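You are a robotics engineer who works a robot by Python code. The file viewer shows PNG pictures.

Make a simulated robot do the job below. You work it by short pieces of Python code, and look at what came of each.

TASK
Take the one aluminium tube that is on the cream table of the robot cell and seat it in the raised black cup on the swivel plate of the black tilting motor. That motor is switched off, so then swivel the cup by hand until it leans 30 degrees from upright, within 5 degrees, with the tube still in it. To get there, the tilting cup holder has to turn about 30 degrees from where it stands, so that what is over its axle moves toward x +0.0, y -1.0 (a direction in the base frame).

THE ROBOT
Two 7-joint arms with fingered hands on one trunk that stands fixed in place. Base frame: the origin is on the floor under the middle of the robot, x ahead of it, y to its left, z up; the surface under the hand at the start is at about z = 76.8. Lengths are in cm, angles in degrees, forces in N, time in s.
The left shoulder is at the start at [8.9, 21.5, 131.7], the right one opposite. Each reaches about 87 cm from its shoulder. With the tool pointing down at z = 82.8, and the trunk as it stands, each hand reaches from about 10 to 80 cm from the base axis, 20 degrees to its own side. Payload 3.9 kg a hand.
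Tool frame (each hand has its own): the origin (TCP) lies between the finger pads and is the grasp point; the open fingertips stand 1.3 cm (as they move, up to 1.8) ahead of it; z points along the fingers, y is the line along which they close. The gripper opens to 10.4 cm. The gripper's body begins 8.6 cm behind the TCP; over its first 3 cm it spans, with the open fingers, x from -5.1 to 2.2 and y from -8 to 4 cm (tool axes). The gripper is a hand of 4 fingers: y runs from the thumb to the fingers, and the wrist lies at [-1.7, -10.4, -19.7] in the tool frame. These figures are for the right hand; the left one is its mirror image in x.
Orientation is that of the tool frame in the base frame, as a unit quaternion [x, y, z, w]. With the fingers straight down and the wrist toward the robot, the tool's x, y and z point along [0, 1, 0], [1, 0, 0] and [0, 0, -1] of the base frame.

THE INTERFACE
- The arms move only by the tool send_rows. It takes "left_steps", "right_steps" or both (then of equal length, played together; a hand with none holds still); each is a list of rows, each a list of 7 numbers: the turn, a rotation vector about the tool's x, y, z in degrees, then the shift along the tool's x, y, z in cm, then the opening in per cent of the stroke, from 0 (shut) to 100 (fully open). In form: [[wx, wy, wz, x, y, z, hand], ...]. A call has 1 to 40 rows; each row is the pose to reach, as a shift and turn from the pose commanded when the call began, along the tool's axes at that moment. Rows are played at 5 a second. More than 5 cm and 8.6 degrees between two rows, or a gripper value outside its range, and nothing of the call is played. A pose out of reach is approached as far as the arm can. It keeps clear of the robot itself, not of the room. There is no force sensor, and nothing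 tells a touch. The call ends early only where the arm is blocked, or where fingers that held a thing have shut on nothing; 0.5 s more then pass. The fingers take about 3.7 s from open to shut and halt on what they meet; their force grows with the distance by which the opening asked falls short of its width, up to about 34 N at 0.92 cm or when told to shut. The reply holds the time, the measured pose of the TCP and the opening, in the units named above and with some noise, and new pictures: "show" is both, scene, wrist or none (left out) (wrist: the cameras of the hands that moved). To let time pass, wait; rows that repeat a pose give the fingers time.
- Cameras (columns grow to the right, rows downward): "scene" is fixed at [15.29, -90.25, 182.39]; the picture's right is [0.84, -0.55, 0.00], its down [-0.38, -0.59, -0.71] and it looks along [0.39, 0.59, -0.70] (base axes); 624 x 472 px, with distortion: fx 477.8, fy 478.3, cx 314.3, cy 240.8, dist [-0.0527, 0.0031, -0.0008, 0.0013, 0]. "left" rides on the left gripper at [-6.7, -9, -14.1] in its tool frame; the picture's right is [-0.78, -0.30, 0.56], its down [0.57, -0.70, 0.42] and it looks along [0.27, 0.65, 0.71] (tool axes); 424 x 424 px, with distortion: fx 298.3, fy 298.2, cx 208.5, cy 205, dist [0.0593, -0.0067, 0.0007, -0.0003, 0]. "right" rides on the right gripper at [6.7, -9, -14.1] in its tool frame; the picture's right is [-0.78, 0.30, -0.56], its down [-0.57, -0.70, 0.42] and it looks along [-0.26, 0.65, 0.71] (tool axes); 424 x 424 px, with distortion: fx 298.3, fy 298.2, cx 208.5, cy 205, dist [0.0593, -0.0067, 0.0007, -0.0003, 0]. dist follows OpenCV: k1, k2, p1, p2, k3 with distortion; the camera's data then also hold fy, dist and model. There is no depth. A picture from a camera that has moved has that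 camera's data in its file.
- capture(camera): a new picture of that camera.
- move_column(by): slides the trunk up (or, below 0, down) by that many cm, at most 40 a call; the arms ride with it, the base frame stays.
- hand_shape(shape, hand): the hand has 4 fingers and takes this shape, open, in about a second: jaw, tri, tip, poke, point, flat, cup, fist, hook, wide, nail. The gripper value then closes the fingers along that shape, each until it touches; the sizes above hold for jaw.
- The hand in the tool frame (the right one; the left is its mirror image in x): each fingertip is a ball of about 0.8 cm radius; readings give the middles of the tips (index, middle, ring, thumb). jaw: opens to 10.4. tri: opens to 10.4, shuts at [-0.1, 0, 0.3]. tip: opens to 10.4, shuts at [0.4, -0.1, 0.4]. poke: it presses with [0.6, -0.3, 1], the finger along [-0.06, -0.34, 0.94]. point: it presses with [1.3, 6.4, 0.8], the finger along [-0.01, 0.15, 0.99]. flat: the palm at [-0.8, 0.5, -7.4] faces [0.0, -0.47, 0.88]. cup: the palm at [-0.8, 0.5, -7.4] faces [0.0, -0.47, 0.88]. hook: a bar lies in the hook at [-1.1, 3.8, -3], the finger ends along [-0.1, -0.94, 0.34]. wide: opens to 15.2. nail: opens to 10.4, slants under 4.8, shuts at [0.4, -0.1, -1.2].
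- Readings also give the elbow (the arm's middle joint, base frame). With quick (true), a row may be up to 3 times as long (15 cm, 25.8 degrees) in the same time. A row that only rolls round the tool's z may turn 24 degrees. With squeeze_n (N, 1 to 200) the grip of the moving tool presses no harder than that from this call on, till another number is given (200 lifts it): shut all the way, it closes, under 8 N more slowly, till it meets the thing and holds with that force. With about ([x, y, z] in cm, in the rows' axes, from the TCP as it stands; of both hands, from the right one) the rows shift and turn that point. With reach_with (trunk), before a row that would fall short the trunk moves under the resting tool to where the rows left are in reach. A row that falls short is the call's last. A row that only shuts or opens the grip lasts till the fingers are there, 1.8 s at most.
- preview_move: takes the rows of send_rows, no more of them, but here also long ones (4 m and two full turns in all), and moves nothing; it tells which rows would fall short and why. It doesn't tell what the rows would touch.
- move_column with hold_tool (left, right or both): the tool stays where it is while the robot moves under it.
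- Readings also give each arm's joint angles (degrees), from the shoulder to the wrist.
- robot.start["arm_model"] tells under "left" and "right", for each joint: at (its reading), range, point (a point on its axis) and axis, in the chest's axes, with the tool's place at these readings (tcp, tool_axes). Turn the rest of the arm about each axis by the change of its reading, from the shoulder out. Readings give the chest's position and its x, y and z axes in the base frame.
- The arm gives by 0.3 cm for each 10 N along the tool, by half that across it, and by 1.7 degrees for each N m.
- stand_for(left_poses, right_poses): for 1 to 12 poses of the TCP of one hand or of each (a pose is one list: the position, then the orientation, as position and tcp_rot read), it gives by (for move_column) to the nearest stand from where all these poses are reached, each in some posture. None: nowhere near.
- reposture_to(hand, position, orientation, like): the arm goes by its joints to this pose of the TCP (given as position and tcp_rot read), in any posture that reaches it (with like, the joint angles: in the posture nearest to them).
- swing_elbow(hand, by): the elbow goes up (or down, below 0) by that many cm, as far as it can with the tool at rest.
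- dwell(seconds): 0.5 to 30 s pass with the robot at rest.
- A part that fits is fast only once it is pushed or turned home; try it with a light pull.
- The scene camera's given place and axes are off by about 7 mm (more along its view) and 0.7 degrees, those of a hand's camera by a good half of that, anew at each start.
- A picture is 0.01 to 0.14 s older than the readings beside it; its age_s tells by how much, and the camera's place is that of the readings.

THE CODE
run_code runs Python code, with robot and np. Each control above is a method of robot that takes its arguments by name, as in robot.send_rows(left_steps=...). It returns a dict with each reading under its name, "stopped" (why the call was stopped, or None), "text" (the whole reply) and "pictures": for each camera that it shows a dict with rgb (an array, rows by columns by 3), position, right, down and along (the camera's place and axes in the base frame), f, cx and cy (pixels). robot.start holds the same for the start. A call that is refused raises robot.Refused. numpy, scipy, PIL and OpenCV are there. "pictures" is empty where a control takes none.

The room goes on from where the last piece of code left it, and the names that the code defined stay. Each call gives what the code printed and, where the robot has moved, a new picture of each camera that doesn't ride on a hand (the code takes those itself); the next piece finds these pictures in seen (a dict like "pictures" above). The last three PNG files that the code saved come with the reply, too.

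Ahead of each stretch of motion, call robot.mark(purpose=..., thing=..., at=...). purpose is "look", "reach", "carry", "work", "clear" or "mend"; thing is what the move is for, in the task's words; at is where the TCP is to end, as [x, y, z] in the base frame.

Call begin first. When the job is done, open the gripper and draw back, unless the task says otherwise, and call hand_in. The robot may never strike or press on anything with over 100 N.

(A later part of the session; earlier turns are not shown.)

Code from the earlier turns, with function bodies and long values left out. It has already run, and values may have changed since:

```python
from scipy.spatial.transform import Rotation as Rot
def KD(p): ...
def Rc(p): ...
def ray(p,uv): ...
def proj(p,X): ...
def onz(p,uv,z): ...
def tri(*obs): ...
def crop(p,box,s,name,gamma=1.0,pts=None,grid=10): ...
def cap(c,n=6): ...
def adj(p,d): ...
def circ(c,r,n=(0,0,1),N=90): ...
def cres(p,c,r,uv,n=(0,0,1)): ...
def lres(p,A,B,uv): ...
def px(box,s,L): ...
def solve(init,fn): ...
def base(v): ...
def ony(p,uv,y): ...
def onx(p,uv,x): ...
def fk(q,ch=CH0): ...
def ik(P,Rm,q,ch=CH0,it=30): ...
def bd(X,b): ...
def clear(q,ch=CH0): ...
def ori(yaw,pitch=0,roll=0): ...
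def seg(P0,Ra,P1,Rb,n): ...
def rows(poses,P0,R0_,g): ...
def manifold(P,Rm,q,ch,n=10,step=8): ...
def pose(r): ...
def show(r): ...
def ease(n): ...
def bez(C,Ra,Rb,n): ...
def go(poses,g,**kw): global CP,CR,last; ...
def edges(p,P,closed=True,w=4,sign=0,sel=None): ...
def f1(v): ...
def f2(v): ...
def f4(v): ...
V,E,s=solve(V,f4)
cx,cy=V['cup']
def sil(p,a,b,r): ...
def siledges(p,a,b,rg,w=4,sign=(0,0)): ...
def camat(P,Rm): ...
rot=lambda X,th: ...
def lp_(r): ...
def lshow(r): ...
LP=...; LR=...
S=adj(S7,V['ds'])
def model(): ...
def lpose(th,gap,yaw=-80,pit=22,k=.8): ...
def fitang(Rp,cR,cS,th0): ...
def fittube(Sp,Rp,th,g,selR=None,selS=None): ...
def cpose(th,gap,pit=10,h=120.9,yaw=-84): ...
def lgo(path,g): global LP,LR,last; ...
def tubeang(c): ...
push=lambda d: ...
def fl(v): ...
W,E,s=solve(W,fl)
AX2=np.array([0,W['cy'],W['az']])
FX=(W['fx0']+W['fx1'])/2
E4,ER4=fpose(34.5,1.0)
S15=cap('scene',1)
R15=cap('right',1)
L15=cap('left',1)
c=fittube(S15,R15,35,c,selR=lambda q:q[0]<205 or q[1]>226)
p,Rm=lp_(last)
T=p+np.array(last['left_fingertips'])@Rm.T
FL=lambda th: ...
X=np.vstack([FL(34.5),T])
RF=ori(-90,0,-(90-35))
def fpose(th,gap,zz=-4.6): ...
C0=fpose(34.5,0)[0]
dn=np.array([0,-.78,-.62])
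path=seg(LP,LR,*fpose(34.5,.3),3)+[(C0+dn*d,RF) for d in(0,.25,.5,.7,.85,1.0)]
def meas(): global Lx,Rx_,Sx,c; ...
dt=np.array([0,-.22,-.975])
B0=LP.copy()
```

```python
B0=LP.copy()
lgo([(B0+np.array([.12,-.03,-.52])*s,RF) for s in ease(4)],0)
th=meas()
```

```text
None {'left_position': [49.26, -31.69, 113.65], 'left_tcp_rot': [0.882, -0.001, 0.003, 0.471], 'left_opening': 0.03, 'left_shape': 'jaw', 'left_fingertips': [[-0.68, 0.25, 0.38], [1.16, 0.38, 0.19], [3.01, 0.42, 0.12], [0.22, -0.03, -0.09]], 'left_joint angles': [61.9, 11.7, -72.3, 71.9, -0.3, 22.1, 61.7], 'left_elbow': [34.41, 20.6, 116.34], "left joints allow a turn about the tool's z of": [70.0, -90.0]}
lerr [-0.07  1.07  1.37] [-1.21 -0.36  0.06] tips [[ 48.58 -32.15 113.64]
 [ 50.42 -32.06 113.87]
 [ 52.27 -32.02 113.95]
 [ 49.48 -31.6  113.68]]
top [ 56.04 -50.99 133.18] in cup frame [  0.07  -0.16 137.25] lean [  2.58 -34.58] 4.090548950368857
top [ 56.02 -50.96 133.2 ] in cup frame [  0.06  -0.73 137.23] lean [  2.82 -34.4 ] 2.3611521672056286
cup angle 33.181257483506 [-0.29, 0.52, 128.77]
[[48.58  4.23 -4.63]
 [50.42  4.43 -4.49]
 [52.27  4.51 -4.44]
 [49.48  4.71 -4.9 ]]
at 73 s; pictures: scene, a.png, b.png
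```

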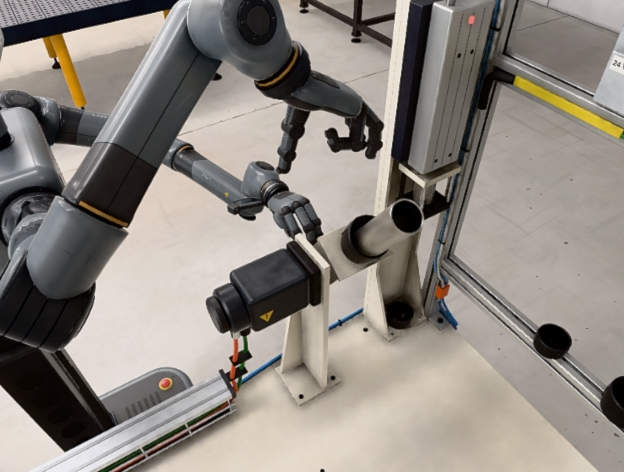

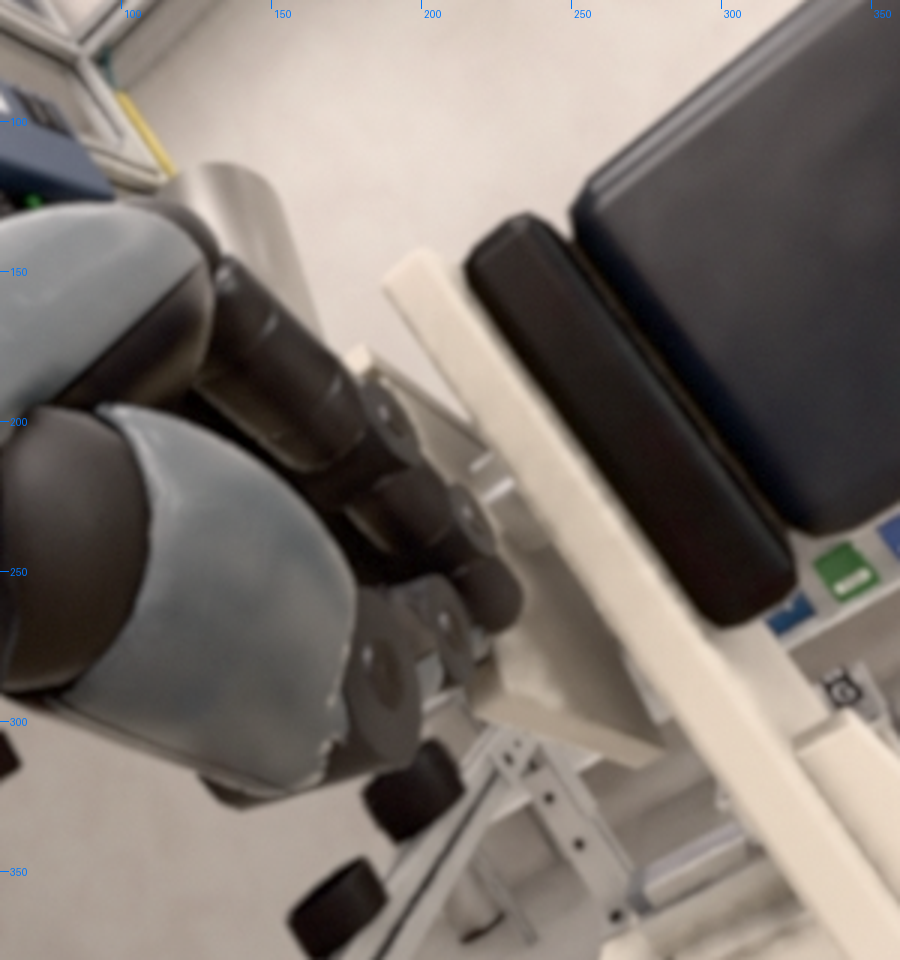

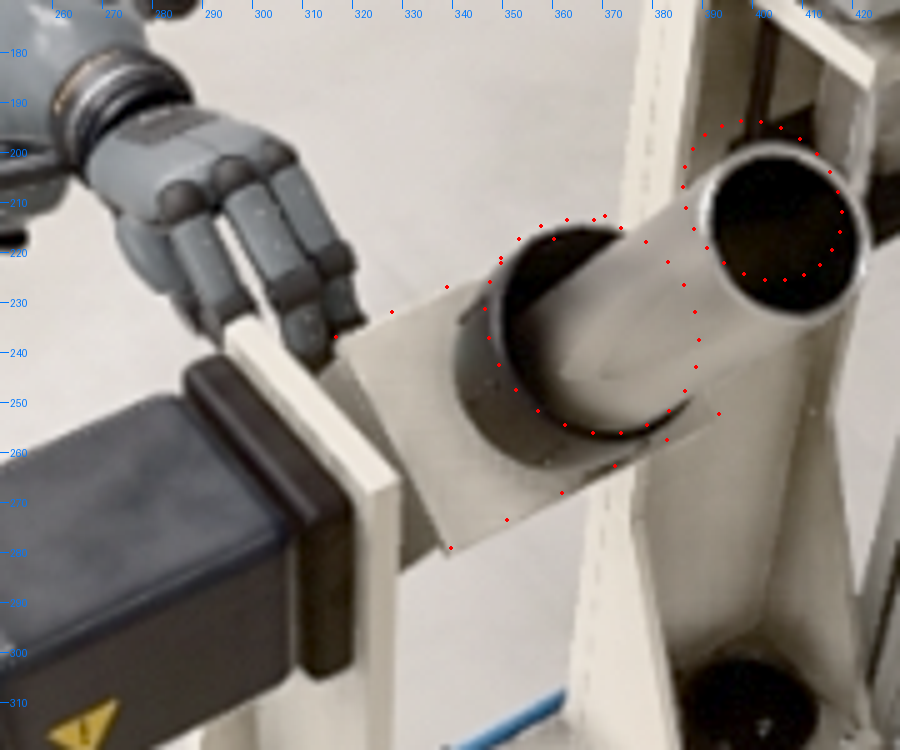

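```python
B0=LP.copy()
lgo([(B0+np.array([.02,-.05,-.32])*s,RF) for s in ease(4)],0)
th=meas()
```

```text
None {'left_position': [49.26, -31.79, 113.28], 'left_tcp_rot': [0.883, -0.001, 0.003, 0.47], 'left_opening': 0.03, 'left_shape': 'jaw', 'left_fingertips': [[-0.68, 0.27, 0.23], [1.16, 0.38, 0.19], [3.01, 0.42, 0.12], [0.22, -0.03, -0.09]], 'left_joint angles': [61.7, 11.4, -72.4, 71.3, -0.3, 22.4, 61.4], 'left_elbow': [34.3, 20.44, 116.16], "left joints allow a turn about the tool's z of": [60.0, -80.0]}
lerr [-0.09  1.02  1.32] [-1.05 -0.36  0.06] tips [[ 48.58 -32.13 113.37]
 [ 50.42 -32.16 113.5 ]
 [ 52.27 -32.12 113.58]
 [ 49.48 -31.7  113.31]]
top [ 56.44 -50.48 133.08] in cup frame [  0.47  -0.44 136.88] lean [  0.47 -31.81] 15.075598426768963
top [ 56.12 -50.18 133.61] in cup frame [  0.15  -0.22 137.16] lean [  1.81 -32.4 ] 10.767538830899447
cup angle 30.906254294181842 [-0.3, 0.54, 128.77]
[[48.58  4.29 -4.7 ]
 [50.42  4.33 -4.58]
 [52.27  4.4  -4.52]
 [49.48  4.63 -4.98]]
at 76 s; pictures: scene, a.png, b.png
```

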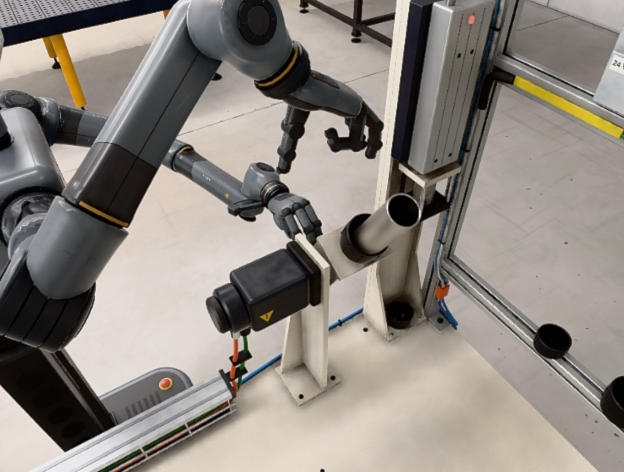

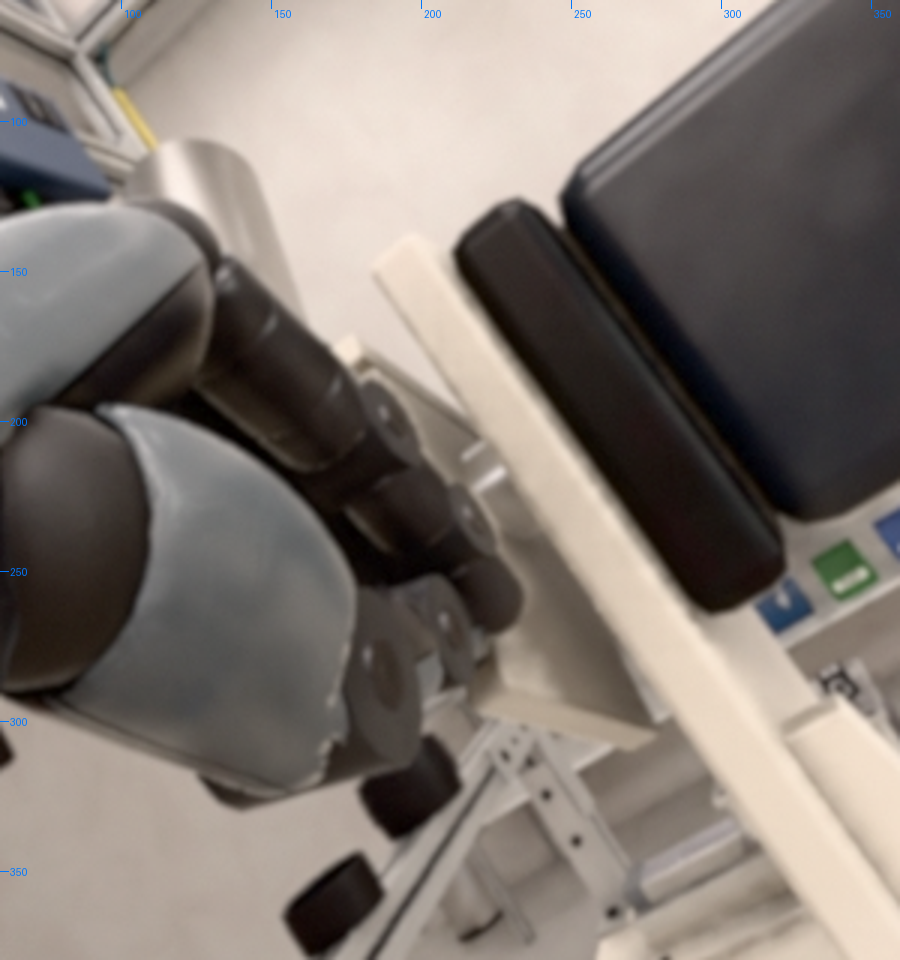

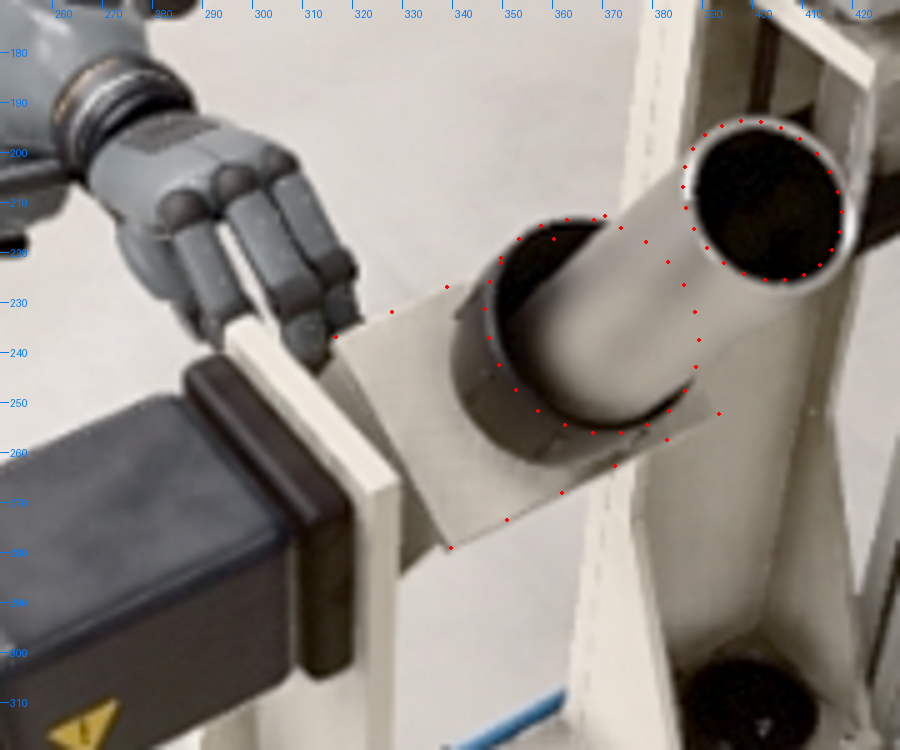

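```python
E5=LP+np.array([-1,16,10.])
robot.mark(purpose='clear',thing='tilting cup holder',at=[float(a) for a in E5])
lgo(bez([LP,LP+[0,3.5,4.2],E5],LR,LR,20),[0]*6+[100]*14)
Sx=cap('scene',1);Rx_=cap('right',1);Lx=cap('left',1)
for _ in range(3): c=fittube(Sx,Rx_,30.5,c)
print('angle from tube',tubeang(c)-2.1)
X=rot(np.vstack([model(),circ([55.95,cy-.75,137.1],V['rt'],N=24)]),30)
crop(Rx_,(0,150,280,320),4,'a.png',.7,pts=proj(adj(Rx_,V['dr']),X));crop(Sx,(290,170,440,310),6,'b.png',.7,pts=proj(S,X));crop(Lx,(0,0,424,424),2,'c.png',.8,grid=50)
```

```text
None {'left_position': [48.56, -16.99, 121.96], 'left_tcp_rot': [0.887, 0.0, 0.0, 0.462], 'left_opening': 10.13, 'left_shape': 'jaw', 'left_fingertips': [[-1.19, 5.88, 0.21], [1.11, 6.02, 0.47], [3.48, 5.98, 0.12], [-0.06, -6.03, 0.14]], 'left_joint angles': [61.4, 43.5, -67.9, 101.5, -3.4, 22.6, 75.9], 'left_elbow': [33.16, 35.4, 121.39], "left joints allow a turn about the tool's z of": [360.0, -170.0]}
lerr [ 0.21 -0.18 -0.  ] [-0.03 -0.   -0.  ] tips [[ 47.37 -20.53 126.66]
 [ 49.67 -20.83 126.62]
 [ 52.04 -20.52 126.79]
 [ 48.5  -13.65 116.94]]
top [ 55.97 -50.09 133.84] in cup frame [  0.    -0.76 137.28] lean [  2.02 -31.72] 3.8905449093247206
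top [ 55.96 -50.09 133.84] in cup frame [ -0.    -0.76 137.29] lean [  1.93 -31.79] 3.8852000596385476
top [ 55.97 -50.09 133.84] in cup frame [  0.    -0.76 137.28] lean [  1.92 -31.78] 3.8833942972807804
angle from tube 30.37533132591122
at 81 s; pictures: scene, a.png, b.png, c.png
```

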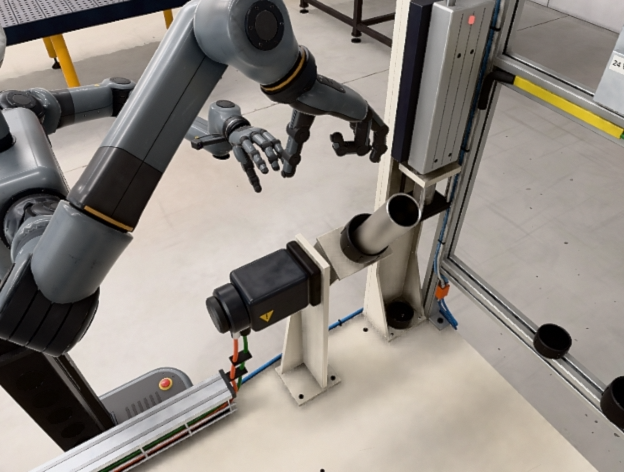

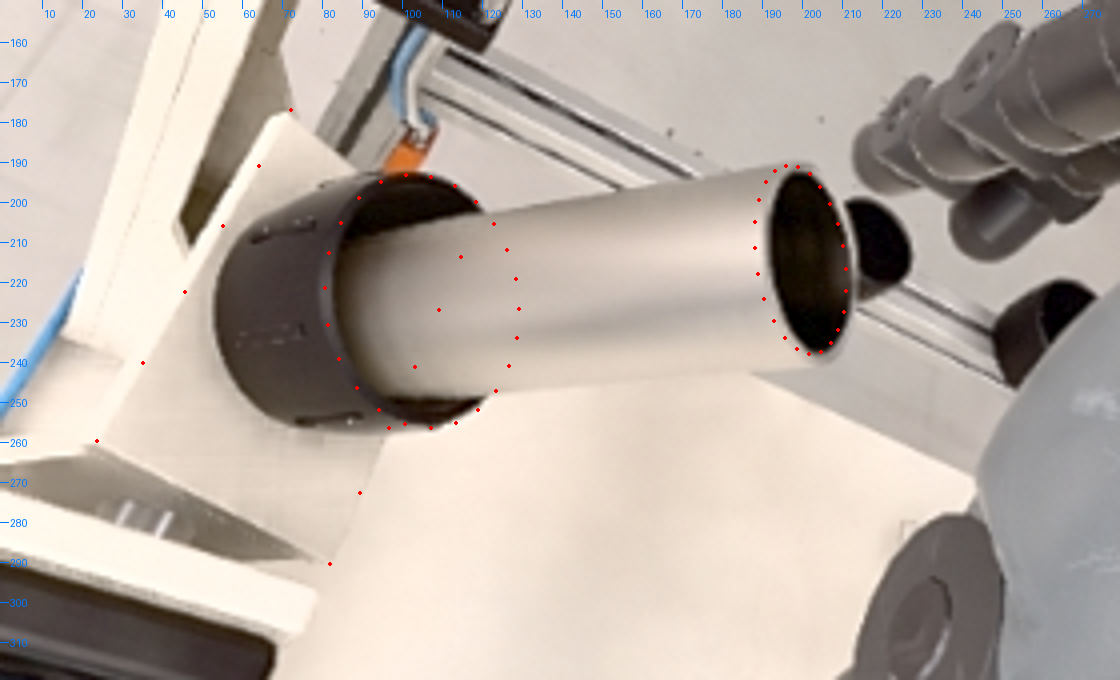

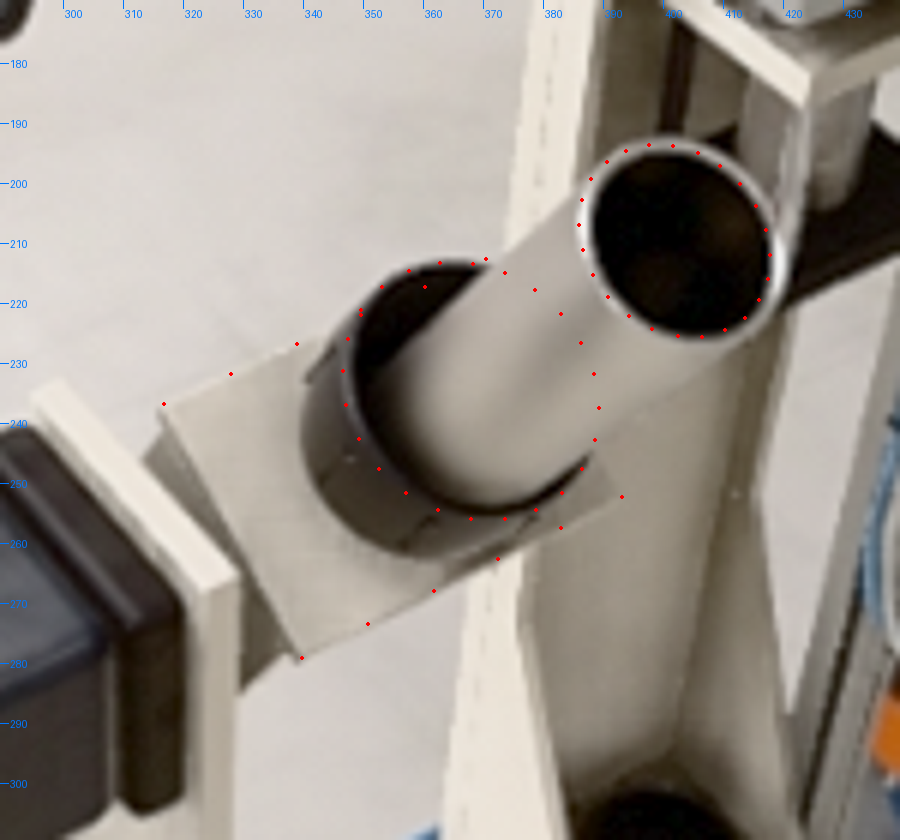

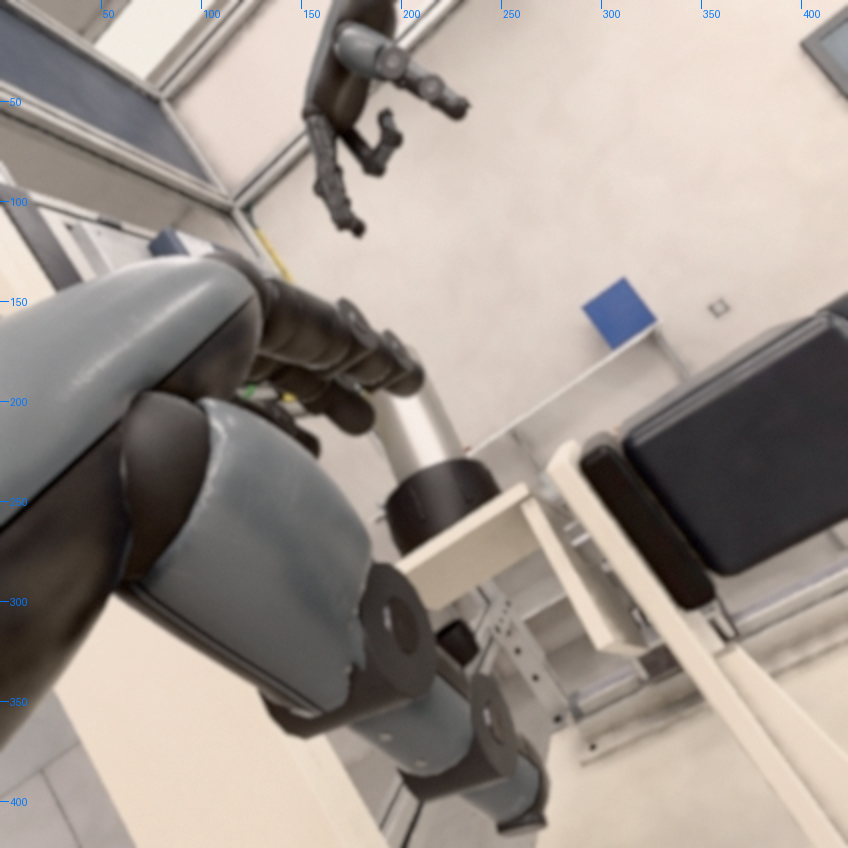

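Request:
hand_in()

```text
Handed in.
```

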